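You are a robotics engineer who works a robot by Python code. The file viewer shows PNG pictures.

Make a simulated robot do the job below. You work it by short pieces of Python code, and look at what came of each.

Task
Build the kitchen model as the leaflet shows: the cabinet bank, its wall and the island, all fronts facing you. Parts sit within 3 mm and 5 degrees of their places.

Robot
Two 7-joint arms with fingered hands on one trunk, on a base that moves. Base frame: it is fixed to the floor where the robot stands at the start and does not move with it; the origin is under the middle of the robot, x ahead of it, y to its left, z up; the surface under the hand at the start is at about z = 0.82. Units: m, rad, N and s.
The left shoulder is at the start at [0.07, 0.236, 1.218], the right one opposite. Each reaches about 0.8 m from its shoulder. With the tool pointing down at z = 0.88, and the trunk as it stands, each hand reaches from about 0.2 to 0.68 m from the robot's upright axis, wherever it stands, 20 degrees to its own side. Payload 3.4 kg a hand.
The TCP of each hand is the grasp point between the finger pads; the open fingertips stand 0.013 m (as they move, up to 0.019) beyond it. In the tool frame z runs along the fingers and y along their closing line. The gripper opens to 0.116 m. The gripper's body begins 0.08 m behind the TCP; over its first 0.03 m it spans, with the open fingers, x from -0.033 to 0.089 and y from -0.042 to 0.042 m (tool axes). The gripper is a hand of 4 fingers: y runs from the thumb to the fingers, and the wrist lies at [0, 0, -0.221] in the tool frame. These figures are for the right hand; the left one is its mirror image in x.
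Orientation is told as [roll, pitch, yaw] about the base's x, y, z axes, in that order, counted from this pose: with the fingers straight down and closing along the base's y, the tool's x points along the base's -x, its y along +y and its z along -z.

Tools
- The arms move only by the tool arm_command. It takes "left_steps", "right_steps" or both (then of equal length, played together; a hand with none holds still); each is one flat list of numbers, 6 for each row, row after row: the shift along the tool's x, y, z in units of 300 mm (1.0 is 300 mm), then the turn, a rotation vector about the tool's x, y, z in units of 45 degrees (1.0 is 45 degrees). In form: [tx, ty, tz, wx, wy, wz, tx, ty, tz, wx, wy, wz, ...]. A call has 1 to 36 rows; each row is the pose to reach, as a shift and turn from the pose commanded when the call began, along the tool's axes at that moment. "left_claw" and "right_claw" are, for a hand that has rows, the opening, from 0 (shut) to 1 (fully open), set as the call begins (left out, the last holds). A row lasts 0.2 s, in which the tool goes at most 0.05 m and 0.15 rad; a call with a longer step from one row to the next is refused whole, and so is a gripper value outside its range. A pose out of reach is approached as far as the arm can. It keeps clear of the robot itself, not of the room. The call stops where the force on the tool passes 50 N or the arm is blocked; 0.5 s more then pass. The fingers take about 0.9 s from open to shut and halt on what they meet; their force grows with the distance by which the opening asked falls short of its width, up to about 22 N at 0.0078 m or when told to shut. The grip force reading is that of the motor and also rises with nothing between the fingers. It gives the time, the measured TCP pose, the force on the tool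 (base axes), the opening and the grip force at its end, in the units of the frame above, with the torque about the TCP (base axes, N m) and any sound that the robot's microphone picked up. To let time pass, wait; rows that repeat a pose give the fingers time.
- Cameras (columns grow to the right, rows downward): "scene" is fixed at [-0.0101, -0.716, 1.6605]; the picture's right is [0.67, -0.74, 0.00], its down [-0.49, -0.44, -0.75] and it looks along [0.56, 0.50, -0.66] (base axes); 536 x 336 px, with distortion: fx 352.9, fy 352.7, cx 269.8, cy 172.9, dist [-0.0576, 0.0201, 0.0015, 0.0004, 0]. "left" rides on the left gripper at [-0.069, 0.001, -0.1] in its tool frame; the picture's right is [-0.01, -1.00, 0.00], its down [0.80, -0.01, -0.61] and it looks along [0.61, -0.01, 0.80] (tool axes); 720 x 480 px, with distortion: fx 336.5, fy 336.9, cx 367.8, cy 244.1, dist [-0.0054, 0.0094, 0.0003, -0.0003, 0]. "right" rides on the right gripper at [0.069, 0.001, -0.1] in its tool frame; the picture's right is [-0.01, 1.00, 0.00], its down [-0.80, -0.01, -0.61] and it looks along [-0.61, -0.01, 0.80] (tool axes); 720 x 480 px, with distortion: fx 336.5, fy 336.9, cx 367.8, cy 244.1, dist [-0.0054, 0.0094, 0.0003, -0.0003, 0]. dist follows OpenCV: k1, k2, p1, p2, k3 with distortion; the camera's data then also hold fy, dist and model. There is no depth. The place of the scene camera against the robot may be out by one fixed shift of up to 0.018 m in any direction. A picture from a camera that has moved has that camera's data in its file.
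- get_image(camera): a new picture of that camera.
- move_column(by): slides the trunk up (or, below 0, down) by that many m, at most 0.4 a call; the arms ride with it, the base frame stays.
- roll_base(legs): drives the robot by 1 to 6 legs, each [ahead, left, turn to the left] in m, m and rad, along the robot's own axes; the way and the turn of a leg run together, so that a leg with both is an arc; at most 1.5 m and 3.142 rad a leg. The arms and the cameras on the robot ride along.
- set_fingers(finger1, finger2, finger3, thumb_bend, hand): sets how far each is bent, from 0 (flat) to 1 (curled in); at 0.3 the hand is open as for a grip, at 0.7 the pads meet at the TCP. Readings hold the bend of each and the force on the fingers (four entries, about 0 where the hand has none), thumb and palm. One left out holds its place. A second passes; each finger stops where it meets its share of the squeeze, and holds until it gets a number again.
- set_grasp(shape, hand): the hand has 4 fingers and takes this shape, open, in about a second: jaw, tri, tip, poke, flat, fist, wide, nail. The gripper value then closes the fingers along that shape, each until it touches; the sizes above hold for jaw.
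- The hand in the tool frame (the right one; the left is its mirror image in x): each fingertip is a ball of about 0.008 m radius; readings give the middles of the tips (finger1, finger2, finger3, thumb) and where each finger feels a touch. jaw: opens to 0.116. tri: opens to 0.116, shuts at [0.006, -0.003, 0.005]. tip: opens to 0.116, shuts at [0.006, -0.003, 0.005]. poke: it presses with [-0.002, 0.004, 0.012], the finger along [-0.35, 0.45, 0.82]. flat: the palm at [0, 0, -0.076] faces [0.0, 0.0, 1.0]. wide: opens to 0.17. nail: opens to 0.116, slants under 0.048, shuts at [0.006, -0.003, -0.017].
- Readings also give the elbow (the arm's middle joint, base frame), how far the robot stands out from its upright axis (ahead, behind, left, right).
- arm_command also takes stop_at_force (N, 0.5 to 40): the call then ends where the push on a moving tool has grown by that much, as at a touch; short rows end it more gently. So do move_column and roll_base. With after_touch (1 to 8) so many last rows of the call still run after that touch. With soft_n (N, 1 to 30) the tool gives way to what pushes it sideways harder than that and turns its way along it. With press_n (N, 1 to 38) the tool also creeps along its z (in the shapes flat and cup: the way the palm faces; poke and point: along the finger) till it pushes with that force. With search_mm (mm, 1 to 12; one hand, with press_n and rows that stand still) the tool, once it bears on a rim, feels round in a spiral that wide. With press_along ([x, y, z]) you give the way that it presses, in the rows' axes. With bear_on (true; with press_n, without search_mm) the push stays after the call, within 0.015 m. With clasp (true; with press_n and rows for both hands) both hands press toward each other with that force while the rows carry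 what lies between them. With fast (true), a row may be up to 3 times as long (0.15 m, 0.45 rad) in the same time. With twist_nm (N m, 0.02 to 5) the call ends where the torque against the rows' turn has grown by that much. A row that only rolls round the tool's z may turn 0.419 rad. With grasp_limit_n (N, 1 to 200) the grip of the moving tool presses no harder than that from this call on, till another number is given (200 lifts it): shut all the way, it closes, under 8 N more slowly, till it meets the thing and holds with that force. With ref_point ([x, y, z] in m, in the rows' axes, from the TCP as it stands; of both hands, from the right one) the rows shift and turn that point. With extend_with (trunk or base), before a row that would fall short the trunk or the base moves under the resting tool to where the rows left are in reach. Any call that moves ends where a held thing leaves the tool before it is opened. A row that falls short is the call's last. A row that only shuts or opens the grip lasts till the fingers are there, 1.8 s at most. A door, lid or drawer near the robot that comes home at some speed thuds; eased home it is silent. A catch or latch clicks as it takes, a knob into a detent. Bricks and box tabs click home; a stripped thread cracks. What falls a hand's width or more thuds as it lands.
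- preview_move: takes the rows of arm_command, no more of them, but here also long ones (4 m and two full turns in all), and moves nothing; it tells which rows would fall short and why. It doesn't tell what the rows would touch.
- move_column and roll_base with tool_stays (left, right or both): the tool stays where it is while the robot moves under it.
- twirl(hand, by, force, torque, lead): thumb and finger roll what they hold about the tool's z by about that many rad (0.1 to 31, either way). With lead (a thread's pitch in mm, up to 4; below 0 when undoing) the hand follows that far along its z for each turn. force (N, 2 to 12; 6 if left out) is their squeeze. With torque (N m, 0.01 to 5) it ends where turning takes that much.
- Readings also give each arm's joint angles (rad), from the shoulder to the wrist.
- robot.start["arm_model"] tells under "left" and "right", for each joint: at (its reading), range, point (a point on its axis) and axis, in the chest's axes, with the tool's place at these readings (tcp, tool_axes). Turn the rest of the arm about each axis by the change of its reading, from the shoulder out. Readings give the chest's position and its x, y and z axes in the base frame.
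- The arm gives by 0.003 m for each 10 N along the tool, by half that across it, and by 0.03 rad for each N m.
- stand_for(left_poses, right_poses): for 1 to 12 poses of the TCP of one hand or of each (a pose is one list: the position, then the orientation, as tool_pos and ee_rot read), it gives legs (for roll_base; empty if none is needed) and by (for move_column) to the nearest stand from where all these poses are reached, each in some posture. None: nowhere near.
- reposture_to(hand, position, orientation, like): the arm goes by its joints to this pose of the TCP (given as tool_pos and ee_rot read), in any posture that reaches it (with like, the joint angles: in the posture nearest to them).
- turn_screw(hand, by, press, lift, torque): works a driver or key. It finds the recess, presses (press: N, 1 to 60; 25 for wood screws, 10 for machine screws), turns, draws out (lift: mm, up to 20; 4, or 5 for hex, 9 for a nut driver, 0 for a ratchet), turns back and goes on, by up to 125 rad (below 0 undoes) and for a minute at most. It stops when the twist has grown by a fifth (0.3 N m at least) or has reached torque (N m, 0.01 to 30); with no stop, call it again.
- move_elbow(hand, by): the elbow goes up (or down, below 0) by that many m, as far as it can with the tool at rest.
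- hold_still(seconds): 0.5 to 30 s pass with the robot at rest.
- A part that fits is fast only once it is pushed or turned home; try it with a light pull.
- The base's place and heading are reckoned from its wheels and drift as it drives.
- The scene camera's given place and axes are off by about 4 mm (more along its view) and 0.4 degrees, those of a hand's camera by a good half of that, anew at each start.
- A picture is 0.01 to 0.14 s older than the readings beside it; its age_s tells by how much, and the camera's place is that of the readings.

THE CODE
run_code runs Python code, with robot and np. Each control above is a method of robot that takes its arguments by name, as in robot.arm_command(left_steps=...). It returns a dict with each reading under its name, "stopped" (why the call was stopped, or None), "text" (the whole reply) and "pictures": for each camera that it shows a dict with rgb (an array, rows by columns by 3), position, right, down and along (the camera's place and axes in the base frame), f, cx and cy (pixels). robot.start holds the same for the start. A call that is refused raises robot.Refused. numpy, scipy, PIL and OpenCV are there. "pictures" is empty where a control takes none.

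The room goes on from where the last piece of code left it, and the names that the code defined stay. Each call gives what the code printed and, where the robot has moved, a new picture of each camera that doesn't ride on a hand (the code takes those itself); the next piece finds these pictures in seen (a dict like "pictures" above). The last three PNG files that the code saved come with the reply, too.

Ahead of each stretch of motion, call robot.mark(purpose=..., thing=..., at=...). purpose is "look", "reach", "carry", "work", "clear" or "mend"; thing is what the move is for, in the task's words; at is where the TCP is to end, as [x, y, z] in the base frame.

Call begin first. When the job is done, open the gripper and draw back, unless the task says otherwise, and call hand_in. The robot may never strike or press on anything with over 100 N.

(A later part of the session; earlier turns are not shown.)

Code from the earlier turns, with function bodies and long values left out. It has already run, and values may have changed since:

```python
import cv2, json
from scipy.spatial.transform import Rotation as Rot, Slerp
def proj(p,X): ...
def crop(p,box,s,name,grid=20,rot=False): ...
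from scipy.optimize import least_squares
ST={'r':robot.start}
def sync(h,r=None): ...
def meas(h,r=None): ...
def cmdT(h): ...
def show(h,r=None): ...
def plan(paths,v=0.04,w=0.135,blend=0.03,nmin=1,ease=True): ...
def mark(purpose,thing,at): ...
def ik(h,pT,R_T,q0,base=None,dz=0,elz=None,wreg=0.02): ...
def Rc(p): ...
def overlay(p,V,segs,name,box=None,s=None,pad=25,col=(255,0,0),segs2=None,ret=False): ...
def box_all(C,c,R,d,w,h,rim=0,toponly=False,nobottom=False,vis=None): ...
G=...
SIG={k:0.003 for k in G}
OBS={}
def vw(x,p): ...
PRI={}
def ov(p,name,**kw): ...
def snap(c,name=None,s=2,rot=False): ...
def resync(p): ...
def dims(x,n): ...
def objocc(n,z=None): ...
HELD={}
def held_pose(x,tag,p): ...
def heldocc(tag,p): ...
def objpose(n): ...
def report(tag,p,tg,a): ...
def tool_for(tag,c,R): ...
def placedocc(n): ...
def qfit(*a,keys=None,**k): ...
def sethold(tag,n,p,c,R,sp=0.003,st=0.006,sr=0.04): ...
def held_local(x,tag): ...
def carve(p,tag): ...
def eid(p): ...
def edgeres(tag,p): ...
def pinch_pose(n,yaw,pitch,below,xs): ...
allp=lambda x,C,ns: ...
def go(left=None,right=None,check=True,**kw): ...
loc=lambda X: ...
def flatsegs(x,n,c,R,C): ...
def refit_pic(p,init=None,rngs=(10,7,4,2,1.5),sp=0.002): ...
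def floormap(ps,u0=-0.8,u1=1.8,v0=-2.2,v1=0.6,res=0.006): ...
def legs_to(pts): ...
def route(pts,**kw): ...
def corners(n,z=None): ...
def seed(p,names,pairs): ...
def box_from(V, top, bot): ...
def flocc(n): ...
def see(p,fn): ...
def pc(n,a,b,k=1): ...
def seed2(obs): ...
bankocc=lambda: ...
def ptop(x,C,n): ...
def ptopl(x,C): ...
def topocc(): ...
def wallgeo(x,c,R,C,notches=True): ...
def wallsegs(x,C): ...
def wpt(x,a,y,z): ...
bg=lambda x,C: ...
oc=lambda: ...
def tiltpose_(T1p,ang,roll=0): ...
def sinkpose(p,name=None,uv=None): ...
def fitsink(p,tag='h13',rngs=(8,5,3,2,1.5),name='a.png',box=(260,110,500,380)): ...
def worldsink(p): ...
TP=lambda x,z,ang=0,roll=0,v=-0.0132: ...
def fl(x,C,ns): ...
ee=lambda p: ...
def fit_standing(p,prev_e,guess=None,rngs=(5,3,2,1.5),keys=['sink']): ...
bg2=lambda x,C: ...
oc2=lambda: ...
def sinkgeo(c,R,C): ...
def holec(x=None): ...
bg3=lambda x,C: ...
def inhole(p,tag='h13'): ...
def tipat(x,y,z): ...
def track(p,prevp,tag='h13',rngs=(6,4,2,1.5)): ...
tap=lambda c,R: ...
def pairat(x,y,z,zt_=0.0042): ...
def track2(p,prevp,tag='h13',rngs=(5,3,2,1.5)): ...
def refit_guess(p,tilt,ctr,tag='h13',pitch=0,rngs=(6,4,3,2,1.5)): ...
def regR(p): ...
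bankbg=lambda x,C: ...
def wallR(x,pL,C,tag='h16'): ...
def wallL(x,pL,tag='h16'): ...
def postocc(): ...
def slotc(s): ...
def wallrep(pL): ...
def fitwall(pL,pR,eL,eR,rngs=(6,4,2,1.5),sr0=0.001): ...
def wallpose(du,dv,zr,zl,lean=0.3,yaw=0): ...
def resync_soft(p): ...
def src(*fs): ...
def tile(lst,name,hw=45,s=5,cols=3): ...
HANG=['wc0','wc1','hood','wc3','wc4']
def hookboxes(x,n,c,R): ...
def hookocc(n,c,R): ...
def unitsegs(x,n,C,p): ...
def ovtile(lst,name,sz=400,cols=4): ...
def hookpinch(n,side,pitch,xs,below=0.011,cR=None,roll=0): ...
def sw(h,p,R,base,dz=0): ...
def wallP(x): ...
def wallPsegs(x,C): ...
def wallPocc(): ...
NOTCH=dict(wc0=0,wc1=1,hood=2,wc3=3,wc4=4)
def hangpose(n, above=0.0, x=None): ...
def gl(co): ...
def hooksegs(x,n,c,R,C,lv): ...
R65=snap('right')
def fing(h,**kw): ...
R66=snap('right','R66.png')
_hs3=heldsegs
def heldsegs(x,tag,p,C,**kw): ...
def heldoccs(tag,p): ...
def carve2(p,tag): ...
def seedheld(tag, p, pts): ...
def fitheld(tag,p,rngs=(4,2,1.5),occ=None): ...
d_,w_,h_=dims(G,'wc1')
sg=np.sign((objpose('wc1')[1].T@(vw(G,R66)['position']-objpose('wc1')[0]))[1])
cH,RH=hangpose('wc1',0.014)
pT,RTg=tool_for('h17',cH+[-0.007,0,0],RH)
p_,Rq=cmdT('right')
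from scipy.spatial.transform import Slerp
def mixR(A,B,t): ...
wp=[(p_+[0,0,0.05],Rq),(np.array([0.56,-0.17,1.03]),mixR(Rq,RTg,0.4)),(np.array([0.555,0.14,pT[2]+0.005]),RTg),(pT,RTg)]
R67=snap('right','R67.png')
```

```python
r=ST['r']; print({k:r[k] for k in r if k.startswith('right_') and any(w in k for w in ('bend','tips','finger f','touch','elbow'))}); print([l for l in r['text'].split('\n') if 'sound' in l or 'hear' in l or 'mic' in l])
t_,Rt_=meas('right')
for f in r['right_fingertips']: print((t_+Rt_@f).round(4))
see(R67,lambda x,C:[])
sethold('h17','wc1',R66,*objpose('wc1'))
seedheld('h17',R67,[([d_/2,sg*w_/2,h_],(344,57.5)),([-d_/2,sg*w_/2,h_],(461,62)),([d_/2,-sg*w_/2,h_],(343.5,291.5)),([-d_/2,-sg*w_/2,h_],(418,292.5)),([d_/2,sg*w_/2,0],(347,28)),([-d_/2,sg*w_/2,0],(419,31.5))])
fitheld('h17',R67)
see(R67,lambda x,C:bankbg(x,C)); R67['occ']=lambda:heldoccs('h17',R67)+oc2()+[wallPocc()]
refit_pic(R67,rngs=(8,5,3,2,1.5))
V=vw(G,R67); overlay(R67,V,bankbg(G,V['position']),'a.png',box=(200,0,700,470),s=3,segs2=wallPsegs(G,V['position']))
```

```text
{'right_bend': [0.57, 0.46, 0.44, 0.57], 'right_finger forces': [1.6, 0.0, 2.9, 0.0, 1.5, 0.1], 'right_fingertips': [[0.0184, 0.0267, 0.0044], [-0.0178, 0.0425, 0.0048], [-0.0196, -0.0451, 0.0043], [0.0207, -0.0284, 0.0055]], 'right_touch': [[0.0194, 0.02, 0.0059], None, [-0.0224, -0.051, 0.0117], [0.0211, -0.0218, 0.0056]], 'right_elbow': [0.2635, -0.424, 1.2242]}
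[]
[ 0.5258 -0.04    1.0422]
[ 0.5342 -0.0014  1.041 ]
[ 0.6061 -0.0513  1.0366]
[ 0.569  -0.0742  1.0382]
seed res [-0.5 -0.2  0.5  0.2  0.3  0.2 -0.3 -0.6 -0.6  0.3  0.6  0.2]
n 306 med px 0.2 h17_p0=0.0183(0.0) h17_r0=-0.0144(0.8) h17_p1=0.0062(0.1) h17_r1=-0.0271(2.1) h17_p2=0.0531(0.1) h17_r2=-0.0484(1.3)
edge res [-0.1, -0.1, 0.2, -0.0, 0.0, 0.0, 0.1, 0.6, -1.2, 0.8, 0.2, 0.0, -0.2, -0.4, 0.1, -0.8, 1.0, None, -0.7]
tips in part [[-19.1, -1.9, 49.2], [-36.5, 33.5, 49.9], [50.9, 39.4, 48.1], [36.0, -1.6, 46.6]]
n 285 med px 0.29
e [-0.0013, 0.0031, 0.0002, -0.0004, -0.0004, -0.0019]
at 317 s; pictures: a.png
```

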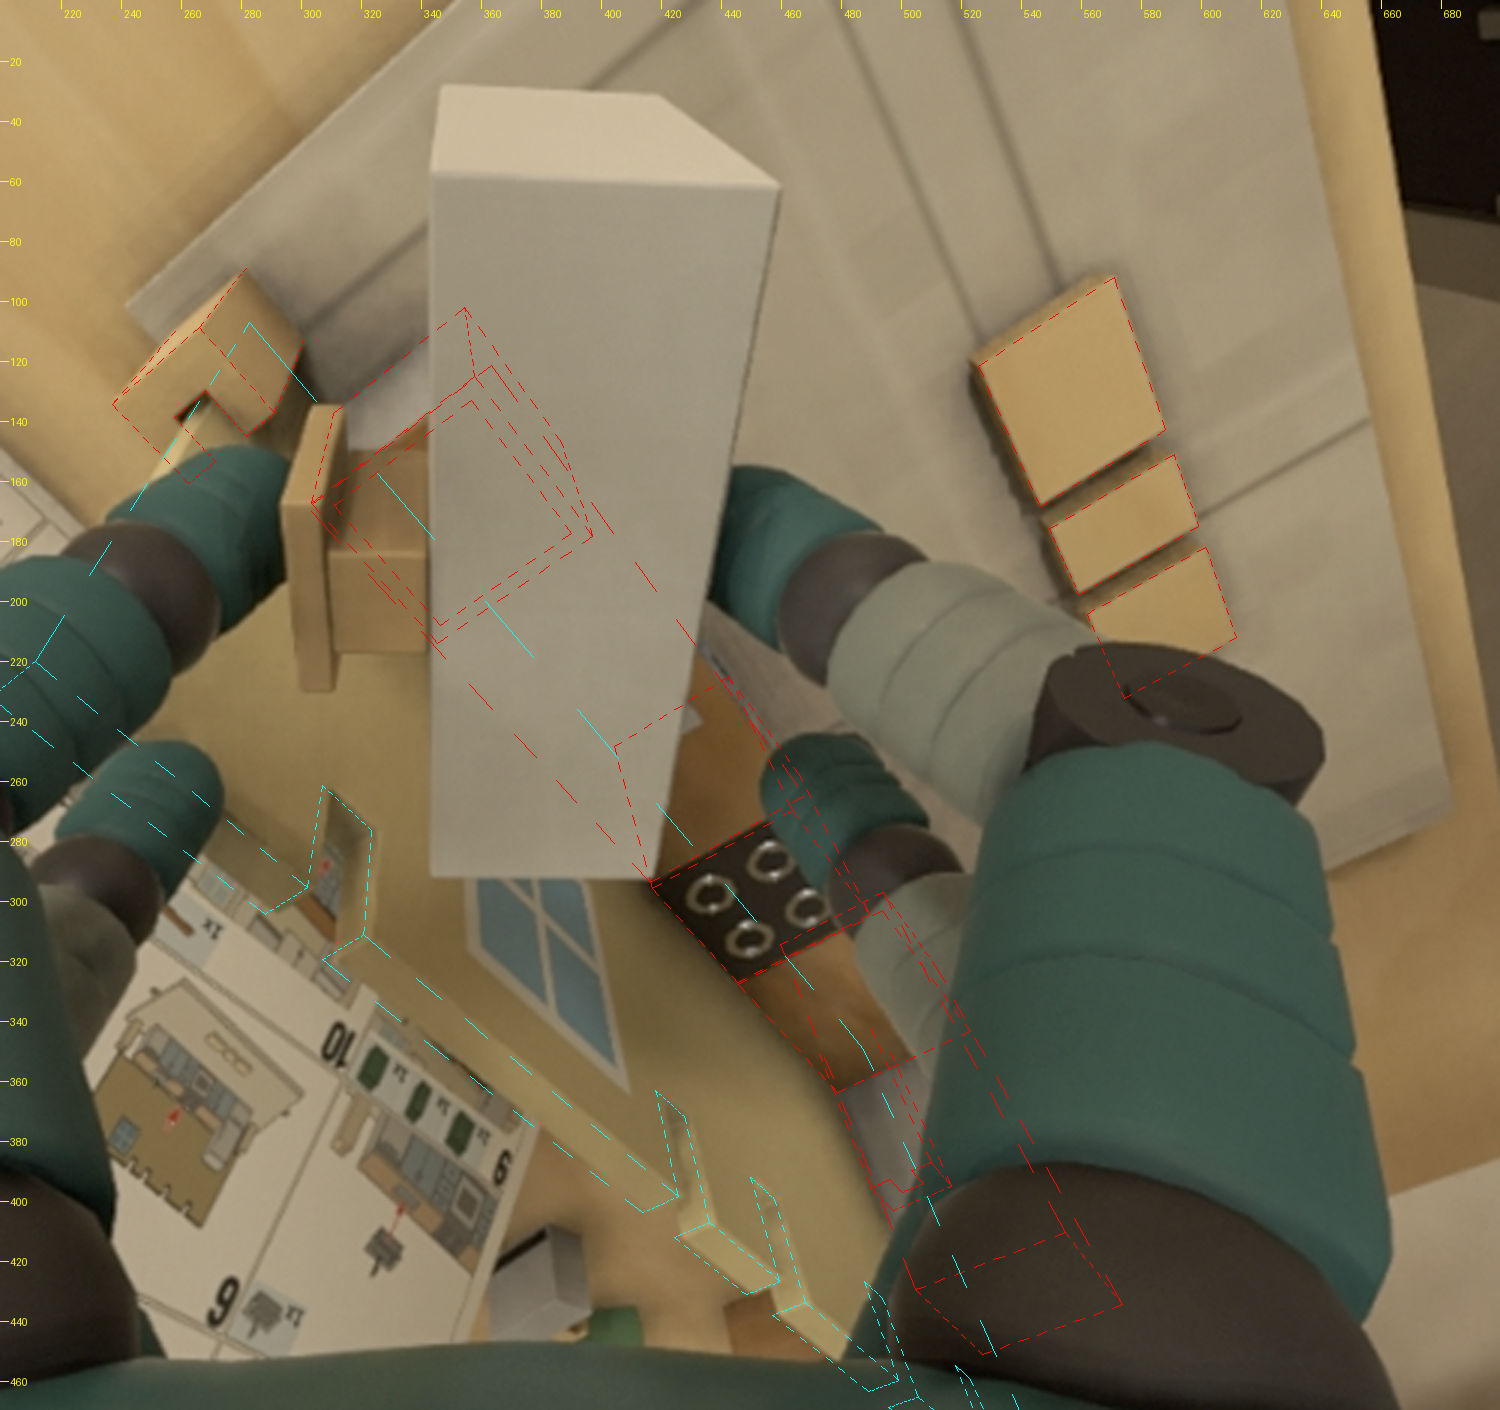

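```python
mark('mend','tall two-door wall cabinet',meas('right')[0])
fing('right',finger1=0.6,thumb_bend=0.585)
HUNG={}; LOOSE={'wc0','hood','wc3','wc4','green1','green2','green3','topi'}; HOLD={'left':None,'right':'h17'}; ISL=[]
def bx(lo,hi): lo=np.array(lo,float); hi=np.array(hi,float); return ((lo+hi)/2,np.eye(3),(hi-lo)/2)
def obstacles():
    O_={'table':bx([0.313,-0.461,0.78],[1.033,0.745,G['zt']]),'plate':bx([0.33,-0.11,0.82],[0.635,0.385,0.839]),'bank':bx([0.55,-0.055,0.83],[0.607,0.255,0.916]),'tap':bx([0.575,0.038,0.9],[0.6,0.052,0.942]),
        'fridge':placedocc('fridge'),'postr':bx([0.598,-0.083,0.83],[0.626,-0.063,0.909]),'postl':bx([0.598,0.338,0.83],[0.626,0.358,0.909]),'holder':bx([0.59,0.57,0.82],[0.82,0.63,0.87])}
    c,R=wallP(G); d,w,h=dims(G,'wall'); O_['wall']=(c+R@[0,0,h/2],R,np.array([d,w,h])/2)
    a=np.arctan2(0.155,0.269); Rl=Rot.from_rotvec([0,a,0]).as_matrix(); O_['leaflet']=(np.array([0.786,0.0345,0.955]),Rl,np.array([0.006,0.212,0.157]))
    O_['prop']=bx([0.72,-0.10,0.82],[0.895,0.17,0.84]); O_['prop2']=bx([0.83,-0.03,0.82],[0.895,0.10,1.0])
    for n in LOOSE:
        O_[n]=objocc(n)
        if n in HANG: O_[n+'hook']=hookocc(n,*objpose(n))[1]
    for n in HUNG:
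        c,R=hangpose(n,-0.026); d,w,h=dims(G,n); O_[n]=(c+R@[0,0,h/2],R,np.array([d,w,h])/2); O_[n+'hook']=hookocc(n,c,R)[1]
    for n in ISL: O_[n]=placedocc(n)
    return O_
def handballs(h,tips=None):
    B=[]; sx=-1 if h=='left' else 1
    for k,f in enumerate(tips if tips is not None else ST['r'][h+'_fingertips']):
        f=np.array(f); sg=1 if k<2 else -1; b=0.019*np.sign(f[0])
        ch=[(f,0.0085),(np.array([b,sg*max(abs(f[1])+0.002,0.6*abs(f[1])+0.024),-0.012]),0.0105),(np.array([b,sg*max(0.054,0.5*abs(f[1])+0.035),-0.036]),0.014),(np.array([b,sg*0.032,-0.068]),0.014)]
        for (a,ra),(c,rc) in zip(ch[:-1],ch[1:]):
            for t in (0,0.5): B.append((f'f{k+1}',a+t*(c-a),ra+t*(rc-ra)))
    for x in (-0.015,0.015,0.045,0.072):
        for y in (-0.025,0,0.025): B.append(('palm',np.array([sx*x,y,-0.097]),0.021))
    for z in (-0.14,-0.18,-0.22): B.append(('wrist',np.array([0,0,z]),0.055))
    return B
def partballs(tag):
    n=HELD[tag][0]; l,Rl=held_local(G,tag); d,w,h=dims(G,n); B=[]
    bs=[(np.array([0,0,h/2]),np.eye(3),np.array([d,w,h])/2)]+(hookocc(n,np.zeros(3),np.eye(3))[1:] if n in HANG else [])
    for c,_,hf in bs:
        g=[np.linspace(-1,1,max(2,int(2*q/0.008)+1)) for q in hf]
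        for a in g[0]:
            for b in g[1]:
                for e in g[2]:
                    if (abs(a)==1)+(abs(b)==1)+(abs(e)==1)>=2: B.append(('part',l+Rl@(c+hf*[a,b,e]),0.))
    return B
def boxd(P,b):
    q=np.abs((P-b[0])@b[1])-b[2]; return np.linalg.norm(np.maximum(q,0),axis=-1)+np.minimum(q.max(-1),0)
def clearance(h,poses,tips=None,arm=True,show_under=0.02,q0=None,base=None,tag='now',dz=0):
    tag=HOLD[h] if tag=='now' else tag
    B=handballs(h,tips)+(partballs(tag) if tag else []); P=np.array([b[1] for b in B]); r=np.array([b[2] for b in B]); O_=obstacles(); best={}
    q=np.array(ST['r'][h+'_joint angles']) if q0 is None else q0
    for i,(p,R) in enumerate(poses):
        X=p+P@R.T; rr=r; nm=[b[0] for b in B]
        if arm and (i%max(1,len(poses)//12)==0 or i==len(poses)-1):
            q,_,_,el=ik(h,p,R,q,base,dz); wr=p-0.221*R[:,2]; X=np.r_[X,np.linspace(wr,el,7)]; rr=np.r_[r,np.linspace(0.05,0.07,7)]; nm=nm+['arm']*7
        for k,b in O_.items():
            d=boxd(X,b)-rr; j=d.argmin()
            if k not in best or d[j]<best[k][0]: best[k]=(d[j],nm[j],round(i/max(1,len(poses)-1),2))
    o={k:(round(float(v[0])*1000,1),)+v[1:] for k,v in sorted(best.items(),key=lambda kv:kv[1][0]) if v[0]<show_under}
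    print(h,'clearance mm',o); return o
def chk(left=None,right=None,blend=0.03,skip=0.,**kw):
    paths={h:p for h,p in (('left',left),('right',right)) if p is not None}
    S,n=plan(paths,0.006,0.03,blend,1,False)
    return {h:clearance(h,S[h][int(skip*n):],**kw) for h in S}
R68=snap('right'); fitheld('h17',R68); resync(R67)
pT,RTg=tool_for('h17',cH+[-0.007,0,0],RH); p_,Rq=cmdT('right')
wp=[(p_+[-0.012,0,0.02],Rq),(np.array([0.545,0.13,pT[2]+0.005]),RTg),(pT,RTg)]
chk(right=wp,skip=0.06);
```

```text
right T [ 0.5553 -0.0493  1.0435] rpy [ 2.9  2.3 54.5] F [-0.  -0.2  4.1] Tq [-0.08 -0.24 -0.07] open 0.0385 gf 8.0 q [1.443, 1.299, -1.3, 2.344, 1.705, -1.737, -1.464] stop None
bend [0.55, 0.46, 0.44, 0.58] tips [[0.0186, 0.0284, 0.0058], [-0.0178, 0.0425, 0.0048], [-0.0188, -0.0462, 0.0042], [0.0161, -0.0249, 0.0035]] ff [5.9, 0.1, 4.5, 0.1, 5.9, 0.0]
pic 170 right
n 90 med px 0.63 h17_p0=0.0176(0.2) h17_r0=-0.0095(4.3) h17_p1=0.0052(0.3) h17_r1=-0.0413(5.7) h17_p2=0.0537(0.4) h17_r2=-0.0484(3.4)
edge res [-1.3, -1.6, None, -1.0, 1.8, -0.7, -0.6, None, None, 0.6, 0.2, None, 0.3, None, -0.1, None, 0.3, None, 0.2]
tips in part [[-21.1, -2.7, 48.8], [-36.8, 33.0, 50.9], [51.7, 38.1, 47.8], [32.1, 2.2, 48.9]]
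tool by camera [ 0.5596 -0.0405  1.0453] [ 3.31  2.63 54.13]
right clearance mm {'wall': (17.4, 'f4', 1.0)}
at 318 s; pictures: scene
```

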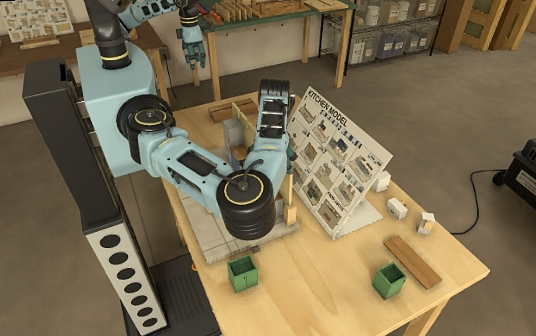

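```python
def partballs(tag):
    n=HELD[tag][0]; l,Rl=held_local(G,tag); d,w,h=dims(G,n); B=[]
    bs=[(np.array([0,0,h/2]),np.eye(3),np.array([d,w,h])/2)]+(hookocc(n,np.zeros(3),np.eye(3))[1:] if n in HANG else [])
    for c,_,hf in bs:
        g=[np.linspace(-1,1,max(2,int(2*q/0.008)+1)) for q in hf]
        for a in g[0]:
            for b in g[1]:
                for e in g[2]:
                    if int(abs(a)==1)+int(abs(b)==1)+int(abs(e)==1)>=2: B.append(('part',l+Rl@(c+hf*[a,b,e]),0.))
    return B
ov(R68,'a.png',box=(200,0,550,330),s=3)
sync('right'); p_,Rq=cmdT('right')
wp=[(p_+[-0.012,0,0.02],Rq),(np.array([0.545,0.13,pT[2]+0.005]),RTg),(pT,RTg)]
chk(right=wp,skip=0.06);
```

```text
right clearance mm {'wall': (7.8, 'part', 1.0), 'fridge': (17.4, 'part', 1.0)}
at 318 s; pictures: a.png
```

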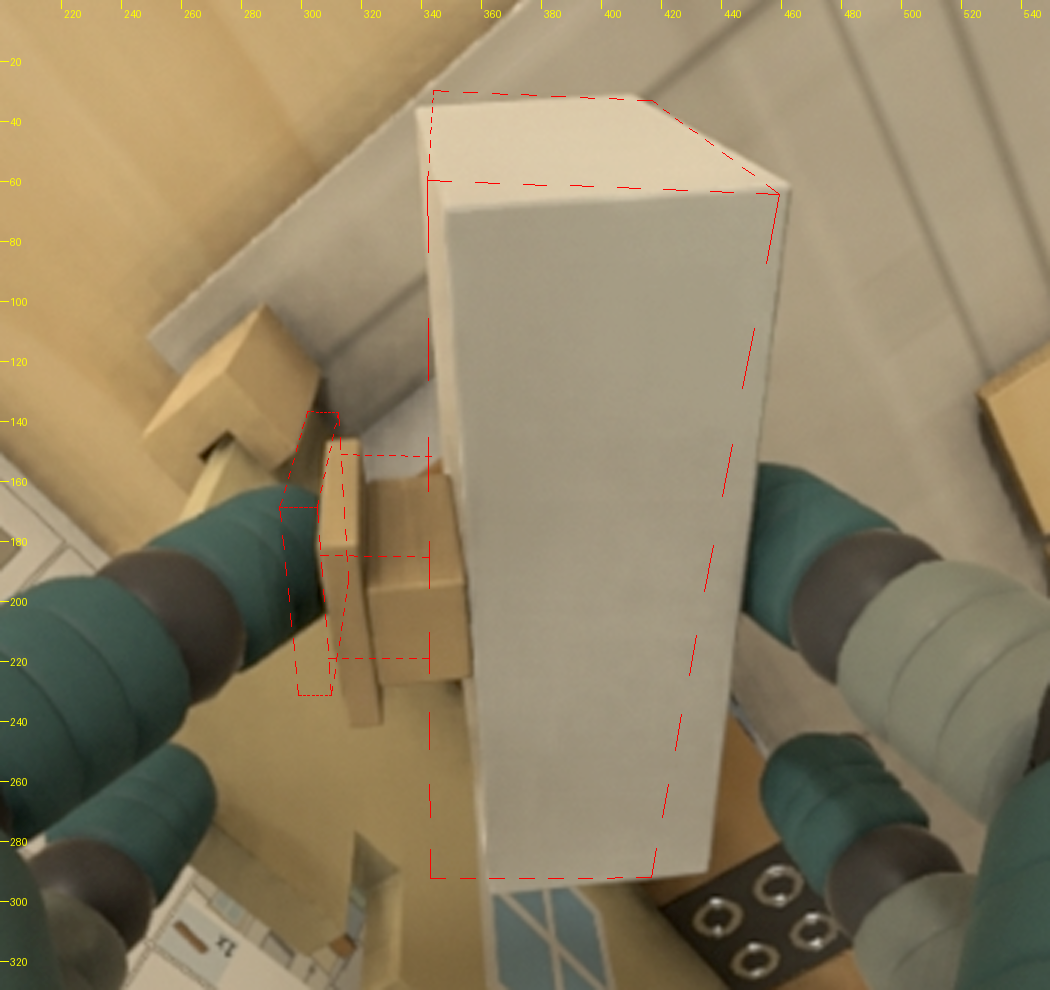

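```python
seedheld('h17',R68,[([d_/2,sg*w_/2,h_],(348.5,69.5)),([-d_/2,sg*w_/2,h_],(464,62)),([d_/2,-sg*w_/2,h_],(362.5,297)),([-d_/2,-sg*w_/2,h_],(436,290)),([d_/2,sg*w_/2,0],(338,35.5)),([-d_/2,sg*w_/2,0],(411,31))])
fitheld('h17',R68)
pT,RTg=tool_for('h17',cH+[-0.008,0,0],RH)
wp=[(p_+[-0.012,0,0.02],Rq),(np.array([0.545,0.13,pT[2]+0.005]),RTg),(pT,RTg)]
o=chk(right=wp,skip=0.06)
if min(v[0] for v in o['right'].values())>5:
    mark('carry','tall two-door wall cabinet',tool_for('h17',*hangpose('wc1',-0.026))[0])
    go(right=wp,v=0.035,w=0.12,blend=0.03,hold=1)
    R69=snap('right','R69.png'); print(ST['r']['right_finger forces'])
```

```text
seed res [-0.5 -0.1  0.5  0.1  0.4  0.2 -0.3 -0.4  0.1 -0.1 -0.1  0.3]
n 298 med px 0.22 h17_p0=0.0172(0.0) h17_r0=-0.0177(0.8) h17_p1=0.0057(0.1) h17_r1=-0.1014(2.3) h17_p2=0.0528(0.1) h17_r2=0.0315(1.5)
edge res [-0.0, -0.2, 0.4, -0.0, 0.2, 0.0, -0.1, 1.2, -1.1, 0.6, 0.1, -0.1, -0.1, -0.6, 0.0, 1.1, -1.1]
tips in part [[-17.9, -1.8, 49.0], [-30.5, 35.0, 52.2], [57.8, 33.1, 43.7], [35.5, -1.1, 45.9]]
right clearance mm {'wall': (8.8, 'part', 1.0), 'fridge': (17.4, 'part', 1.0)}
NOTE ["right joints allow a turn about the tool's z of: [4.712, -1.396]", 'stops so far: 1, the hardest at 56 N']
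right T [0.599  0.2297 1.0571] rpy [ 6.8 -1.1 87.7] F [ 0.4 -0.3 -1. ] Tq [ 0.01 -0.03 -0.03] open 0.038 gf 7.1 q [1.546, 0.227, -1.393, 1.707, 1.689, -1.726, -1.599] stop None
pic 171 right
[6.7, 0.1, 0.1, 0.0, 6.6, 0.0]
at 321 s; pictures: scene, R69.png
```

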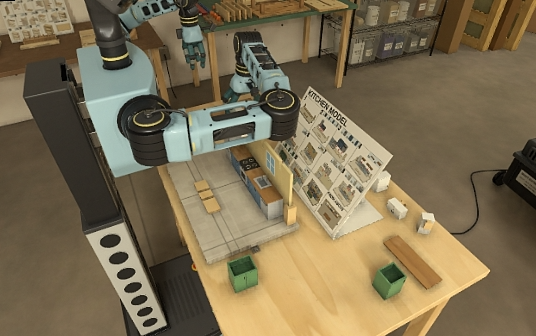

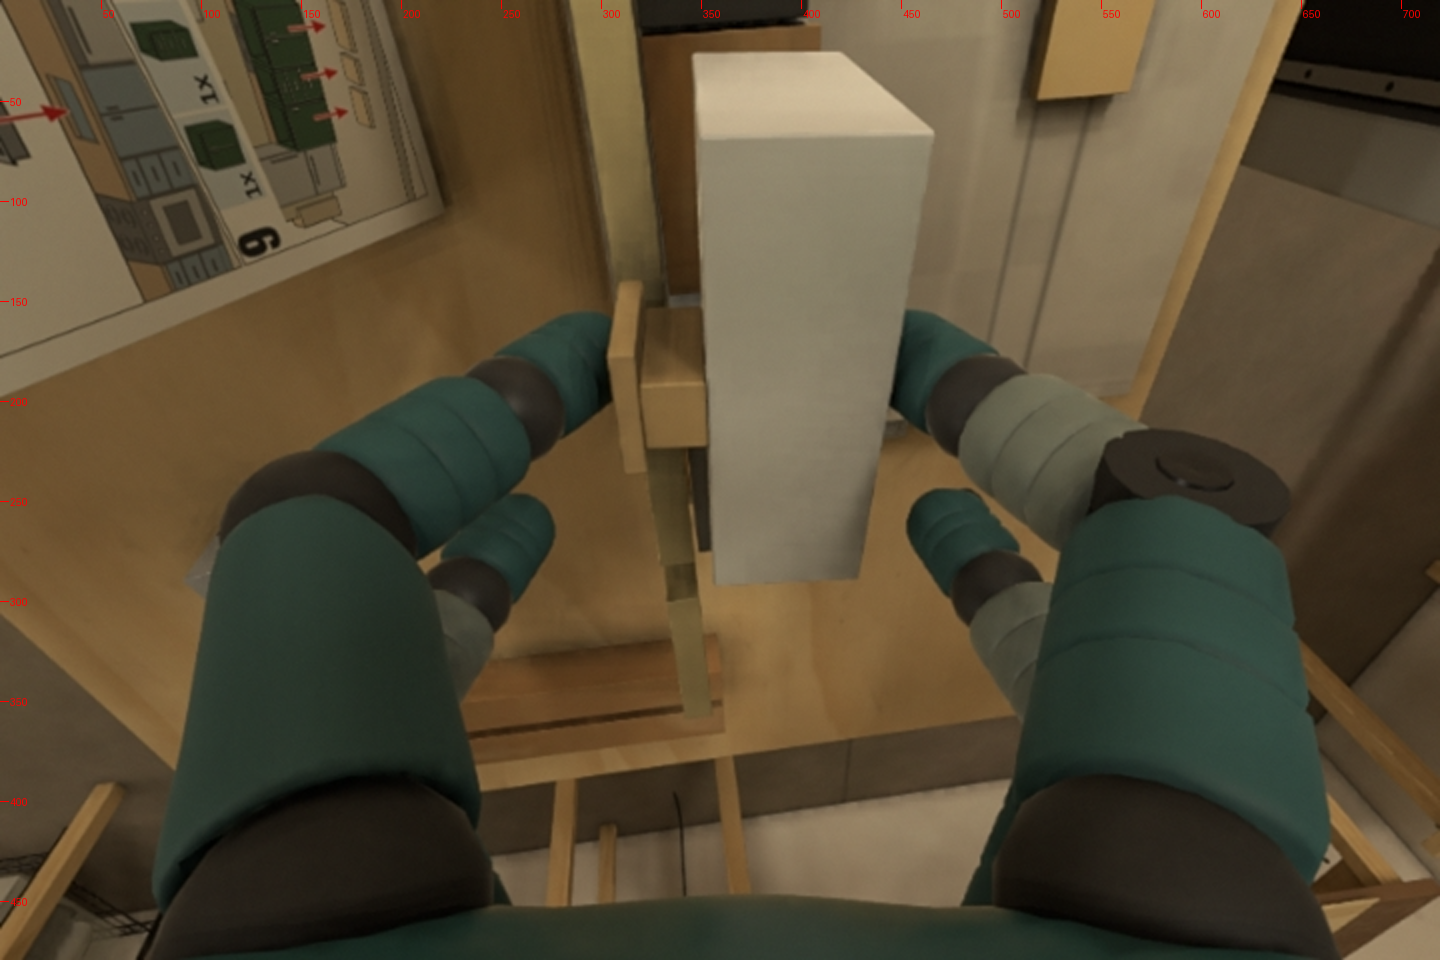

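```python
def walltop(x,C,p):
    c,R=wallP(x); d,w,h=dims(x,'wall'); P_=lambda a,b,z:c+R@np.array([a,b,z]); c0,Rr=wallP(G); l=Rr.T@(vw(G,p)['position']-c0); S=[]
    ys=[w/2]
    for i in range(5): ys+=[x[f'wall_n{i}']+x['wall_nw']/2,x[f'wall_n{i}']-x['wall_nw']/2]
    ys+=[-w/2]
    for k in range(6):
        a,b=ys[2*k],ys[2*k+1]
        S+=[(P_(s*d/2,a,h),P_(s*d/2,b,h)) for s in (1,-1)]+[(P_(-d/2,y,h),P_(d/2,y,h)) for y in (a,b)]
    for s in (1,-1):
        if s*l[0]>d/2+0.02:
            zb=h-x['wall_nd']; S+=[(P_(s*d/2,y,0.075),P_(s*d/2,y,h)) for y in (w/2,-w/2)]
            for k in range(5):
                a,b=ys[2*k+1],ys[2*k+2]
                S+=[(P_(s*d/2,a,h),P_(s*d/2,a,zb)),(P_(s*d/2,b,h),P_(s*d/2,b,zb)),(P_(s*d/2,a,zb),P_(s*d/2,b,zb))]
    return S
def hungsegs(x,C,p):
    S=[]
    for n in HUNG:
        c,R=hungpose(x,n); c0,Rr=hungpose(G,n); lv=Rr.T@(vw(G,p)['position']-c0)
        S+=box_all(C,c,R,*dims(x,n),vis=lv)+hooksegs(x,n,c,R,C,lv)
    return S
def hungpose(x,n):
    c,R=hangpose(n,-0.026,x); d,w,h=dims(x,n); top=c+R@[d/2,0,h]
    R2=R@Rot.from_rotvec([x[f'{n}H_r{i}'] for i in range(3)]).as_matrix()
    return top+R@[x[f'{n}H_p{i}'] for i in range(3)]-R2@[d/2,0,h],R2
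def hungoccs():
    o=[]
    for n in HUNG:
        c,R=hungpose(G,n); d,w,h=dims(G,n); o+=[(c+R@[0,0,h/2],R,np.array([d,w,h])/2)]+hookocc(n,c,R)
    return o
def hangrep(tag,p):
    n=HELD[tag][0]; c,R=held_pose(G,tag,p); cw,Rw=wallP(G); d,w,h=dims(G,n)
    nb=c+R@[d/2+G['hk_nd']/2,0,h-G['hk_nt']-G['hk_nh']]
    rel=Rw.T@(nb-cw)-[0,G[f'wall_n{NOTCH[n]}'],G['wall_h']]
    print('neck underside rel notch mouth mm',(rel*1000).round(1),'rot',np.degrees(Rot.from_matrix(Rw.T@R).as_euler('xyz')).round(2),'wall lean',np.degrees(G['wP_l']).round(2)); return rel
def hangfit(tag,p,init=None,rngs=(7,4,2,1.5),held=True,hr=(6,4,2,1.5)):
    see(p,lambda x,C:[])
    if init is not None:
        for i in range(6): G[eid(p)+str(i)]=init[i]
    for i in range(3): SIG[eid(p)+str(i)]=0.002
    for i in range(3,6): SIG[eid(p)+str(i)]=0.003
    if held: fitheld(tag,p,rngs=hr)
    else: carve2(p,tag)
    p['occ']=lambda:heldoccs(tag,p)+oc2()+[wallPocc()]+hungoccs()
    OBS[p['id']]=(p,lambda x,C:bankbg(x,C)+walltop(x,C,p)+hungsegs(x,C,p))
    qfit([p['id']],free=[eid(p),'wP_l','wP_u']+[n+'H_' for n in HUNG],rngs=rngs,keys=['wP']); print('e',np.round(ee(p),4))
    return hangrep(tag,p)
def hangov(tag,p,name,**kw):
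    V=vw(G,p); overlay(p,V,OBS[p['id']][1](G,V['position']),name,segs2=heldsegs(G,tag,p,V['position']),**kw)
hangfit('h17',R69,init=ee(R67))
hangov('h17',R69,'a.png',box=(260,0,600,380),s=3)
```

```text
n 200 med px 0.28 h17_p0=0.0197(0.0) h17_r0=-0.0582(0.9) h17_p1=0.0078(0.2) h17_r1=-0.0480(2.9) h17_p2=0.0534(0.1) h17_r2=-0.0028(1.8)
edge res [0.0, -0.1, -0.4, -0.4, 0.3, 0.1, -0.1, 0.3, 0.5, 0.4, -1.1, 0.2, -1.0, -1.3, -0.4, 1.6, 0.3, None, -1.5]
tips in part [[-19.5, -2.1, 49.7], [-32.2, 34.3, 52.4], [53.9, 36.2, 49.2], [35.9, -2.2, 45.9]]
n 283 med px 0.16 wP_u=0.6119(0.9) wP_l=-0.0005(4.8)
e [-0.0025 -0.0018  0.      0.0027 -0.0015 -0.0014]
neck underside rel notch mouth mm [-5.3 -2.9 10.8] rot [-2.27  4.08 -2.3 ] wall lean -0.03
at 321 s; pictures: a.png
```

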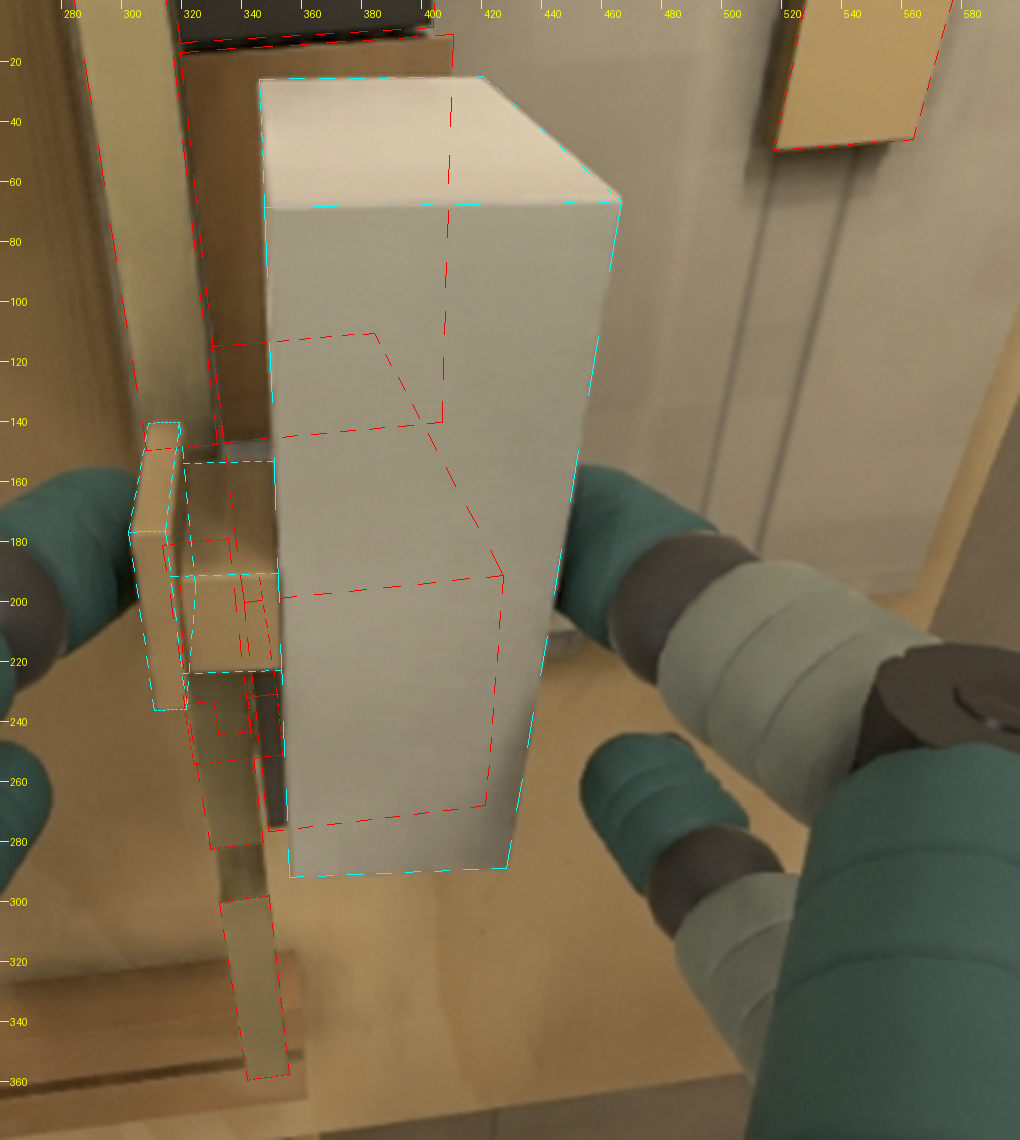

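```python
resync(R69)
wp=[tool_for('h17',*hangpose('wc1',0.003))]
chk(right=wp)
go(right=wp,v=0.008,w=0.04,hold=1,stop_at_force=3)
R70=snap('right'); hangfit('h17',R70,init=ee(R69),hr=(4,2,1.5))
hangov('h17',R70,'a.png',box=(260,0,600,380),s=3)
crop(R70,(290,120,390,270),8,'b.png',grid=10)
```

```text
tool by camera [0.5997 0.2285 1.0569] [ 6.83 -1.29 87.5 ]
right clearance mm {'wall': (0.8, 'part', 1.0), 'fridge': (6.5, 'part', 1.0)}
NOTE ["right joints allow a turn about the tool's z of: [5.236, -1.222]", 'stops so far: 1, the hardest at 56 N']
right T [0.6017 0.2306 1.0485] rpy [ 2.8 -3.7 90.2] F [-0.1 -0.9 -0.8] Tq [ 0.   -0.03  0.01] open 0.038 gf 6.6 q [1.532, 0.262, -1.403, 1.777, 1.616, -1.672, -1.627] stop None
pic 172 right
n 301 med px 0.32 h17_p0=0.0194(0.0) h17_r0=-0.0542(0.8) h17_p1=0.0083(0.1) h17_r1=-0.0436(2.3) h17_p2=0.0535(0.1) h17_r2=-0.0018(1.5)
edge res [1.1, -0.6, 0.1, -0.1, 0.0, 0.1, 0.3, 0.2, 0.5, 2.6, -0.3, -0.0, -0.3, -1.5, 0.2, 1.9, 0.6, None, -0.7]
tips in part [[-19.2, -2.1, 49.7], [-31.9, 34.3, 52.3], [54.2, 36.1, 49.4], [36.2, -2.3, 46.1]]
n 202 med px 0.17 wP_u=0.6120(0.9) wP_l=0.0003(5.0)
e [-0.001  -0.0008  0.001   0.0021 -0.0014  0.0007]
neck underside rel notch mouth mm [ 0.2 -0.1  2.7] rot [0.4  0.11 0.37] wall lean 0.02
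at 323 s; pictures: scene, a.png, b.png
```

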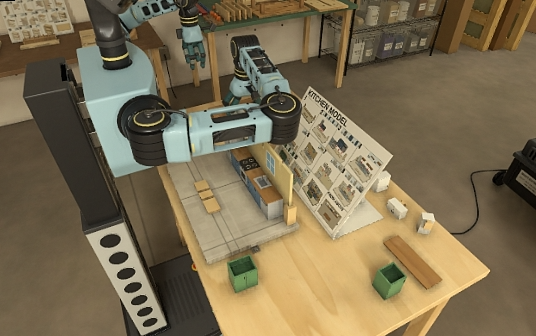

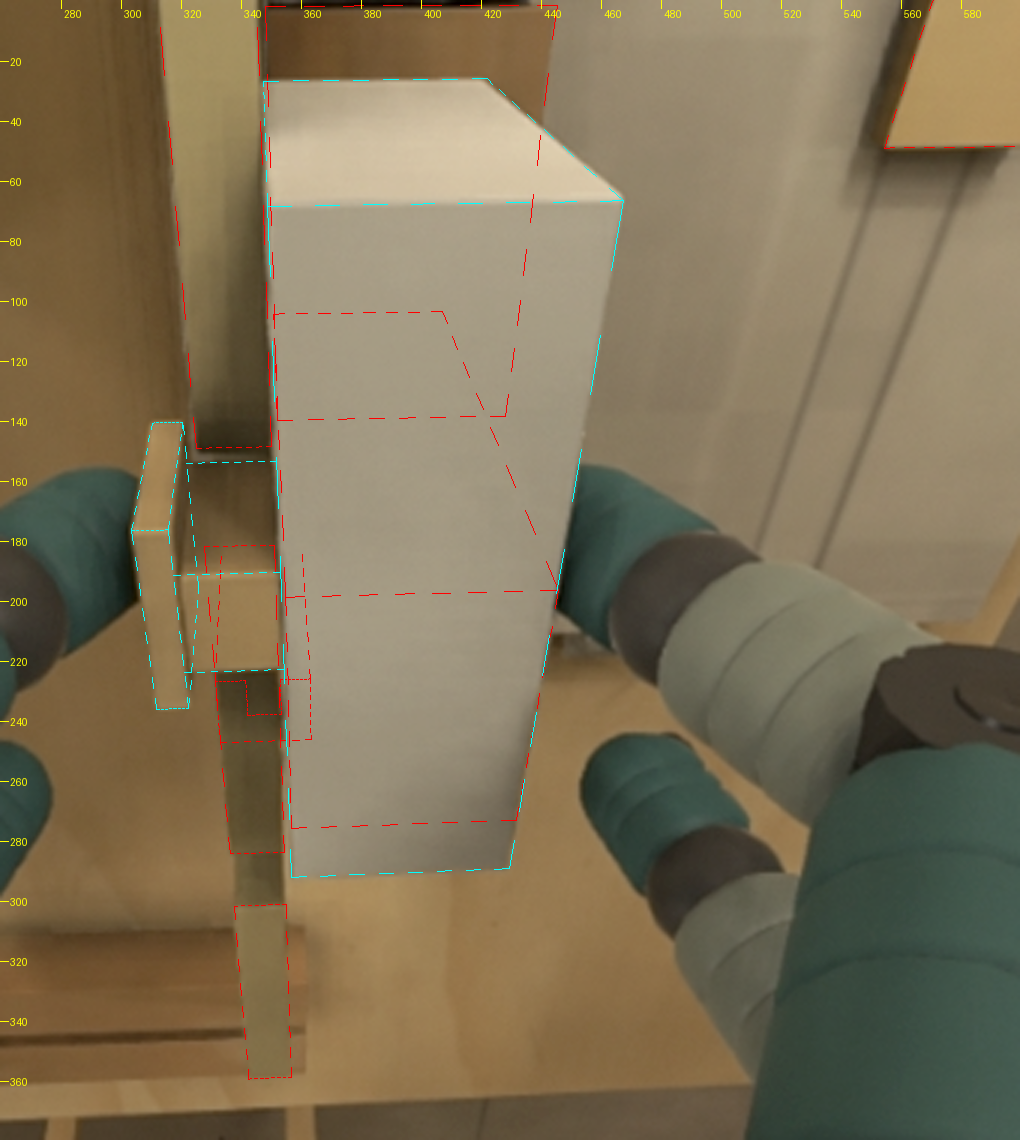

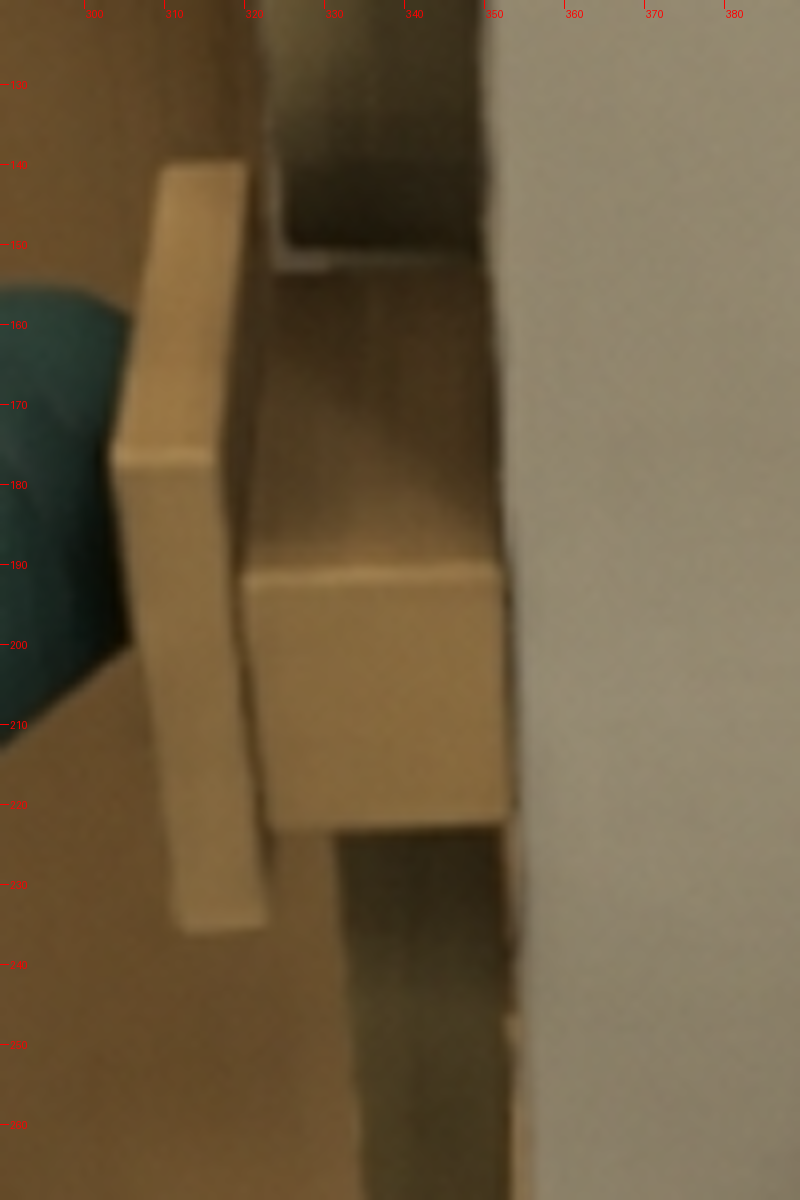

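```python
pc_,Rc_=cmdT('right')
go(right=[(pc_+[0,0.0007,-0.0012],Rc_),(pc_+[0,0.0007,-0.032],Rc_)],v=0.003,blend=0,stop_at_force=2.0)
R71=snap('right'); hangfit('h17',R71,init=ee(R70),hr=(6,4,2,1.5))
hangov('h17',R71,'a.png',box=(260,0,600,380),s=3)
crop(R71,(290,120,390,270),8,'b.png',grid=10)
```

```text
STOPPED stopped in row 12 (right hand): the force on the tool changed by as much as was asked; the commanded pose now lies on the row's line, as far along as the tool got
NOTE ["right joints allow a turn about the tool's z of: [4.538, -1.222]", 'stops so far: 1, the hardest at 56 N', "stopped in row 12 (right hand): the force on the tool changed by as much as was asked; the commanded pose now lies on the row's line, as far along as the tool got"]
right T [0.6025 0.2317 1.0203] rpy [ 2.8 -3.7 90.2] F [-0.2  0.2 -0.5] Tq [ 0.06 -0.02  0.  ] open 0.038 gf 6.3 q [1.489, 0.265, -1.456, 1.782, 1.56, -1.618, -1.632] stop stopped in row 12 (right hand): the force on the tool changed by as much as was asked; the commanded pose now lies on the row's line, as far along as the tool got
pic 173 right
n 116 med px 0.1 h17_p0=0.0201(0.1) h17_r0=-0.0652(2.5) h17_p1=0.0076(0.2) h17_r1=-0.0662(3.5) h17_p2=0.0528(0.1) h17_r2=-0.0113(2.0)
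edge res [-0.2, -0.0, 0.9, -0.5, -0.2, 0.0, 0.0, -2.0, 0.2, None, -0.7, 0.9, -0.4, 1.1, 0.2, None, None, None, 0.8]
tips in part [[-18.8, -2.2, 49.4], [-31.9, 34.1, 52.7], [54.2, 36.8, 47.9], [34.7, -1.9, 45.7]]
n 339 med px 0.22 wP_u=0.6120(0.9) wP_l=0.0024(4.8)
e [-0.0006 -0.0033 -0.0001  0.006  -0.0011  0.0016]
neck underside rel notch mouth mm [  0.5  -0.2 -24.5] rot [-0.05 -1.23 -0.16] wall lean 0.14
at 326 s; pictures: scene, a.png, b.png
```

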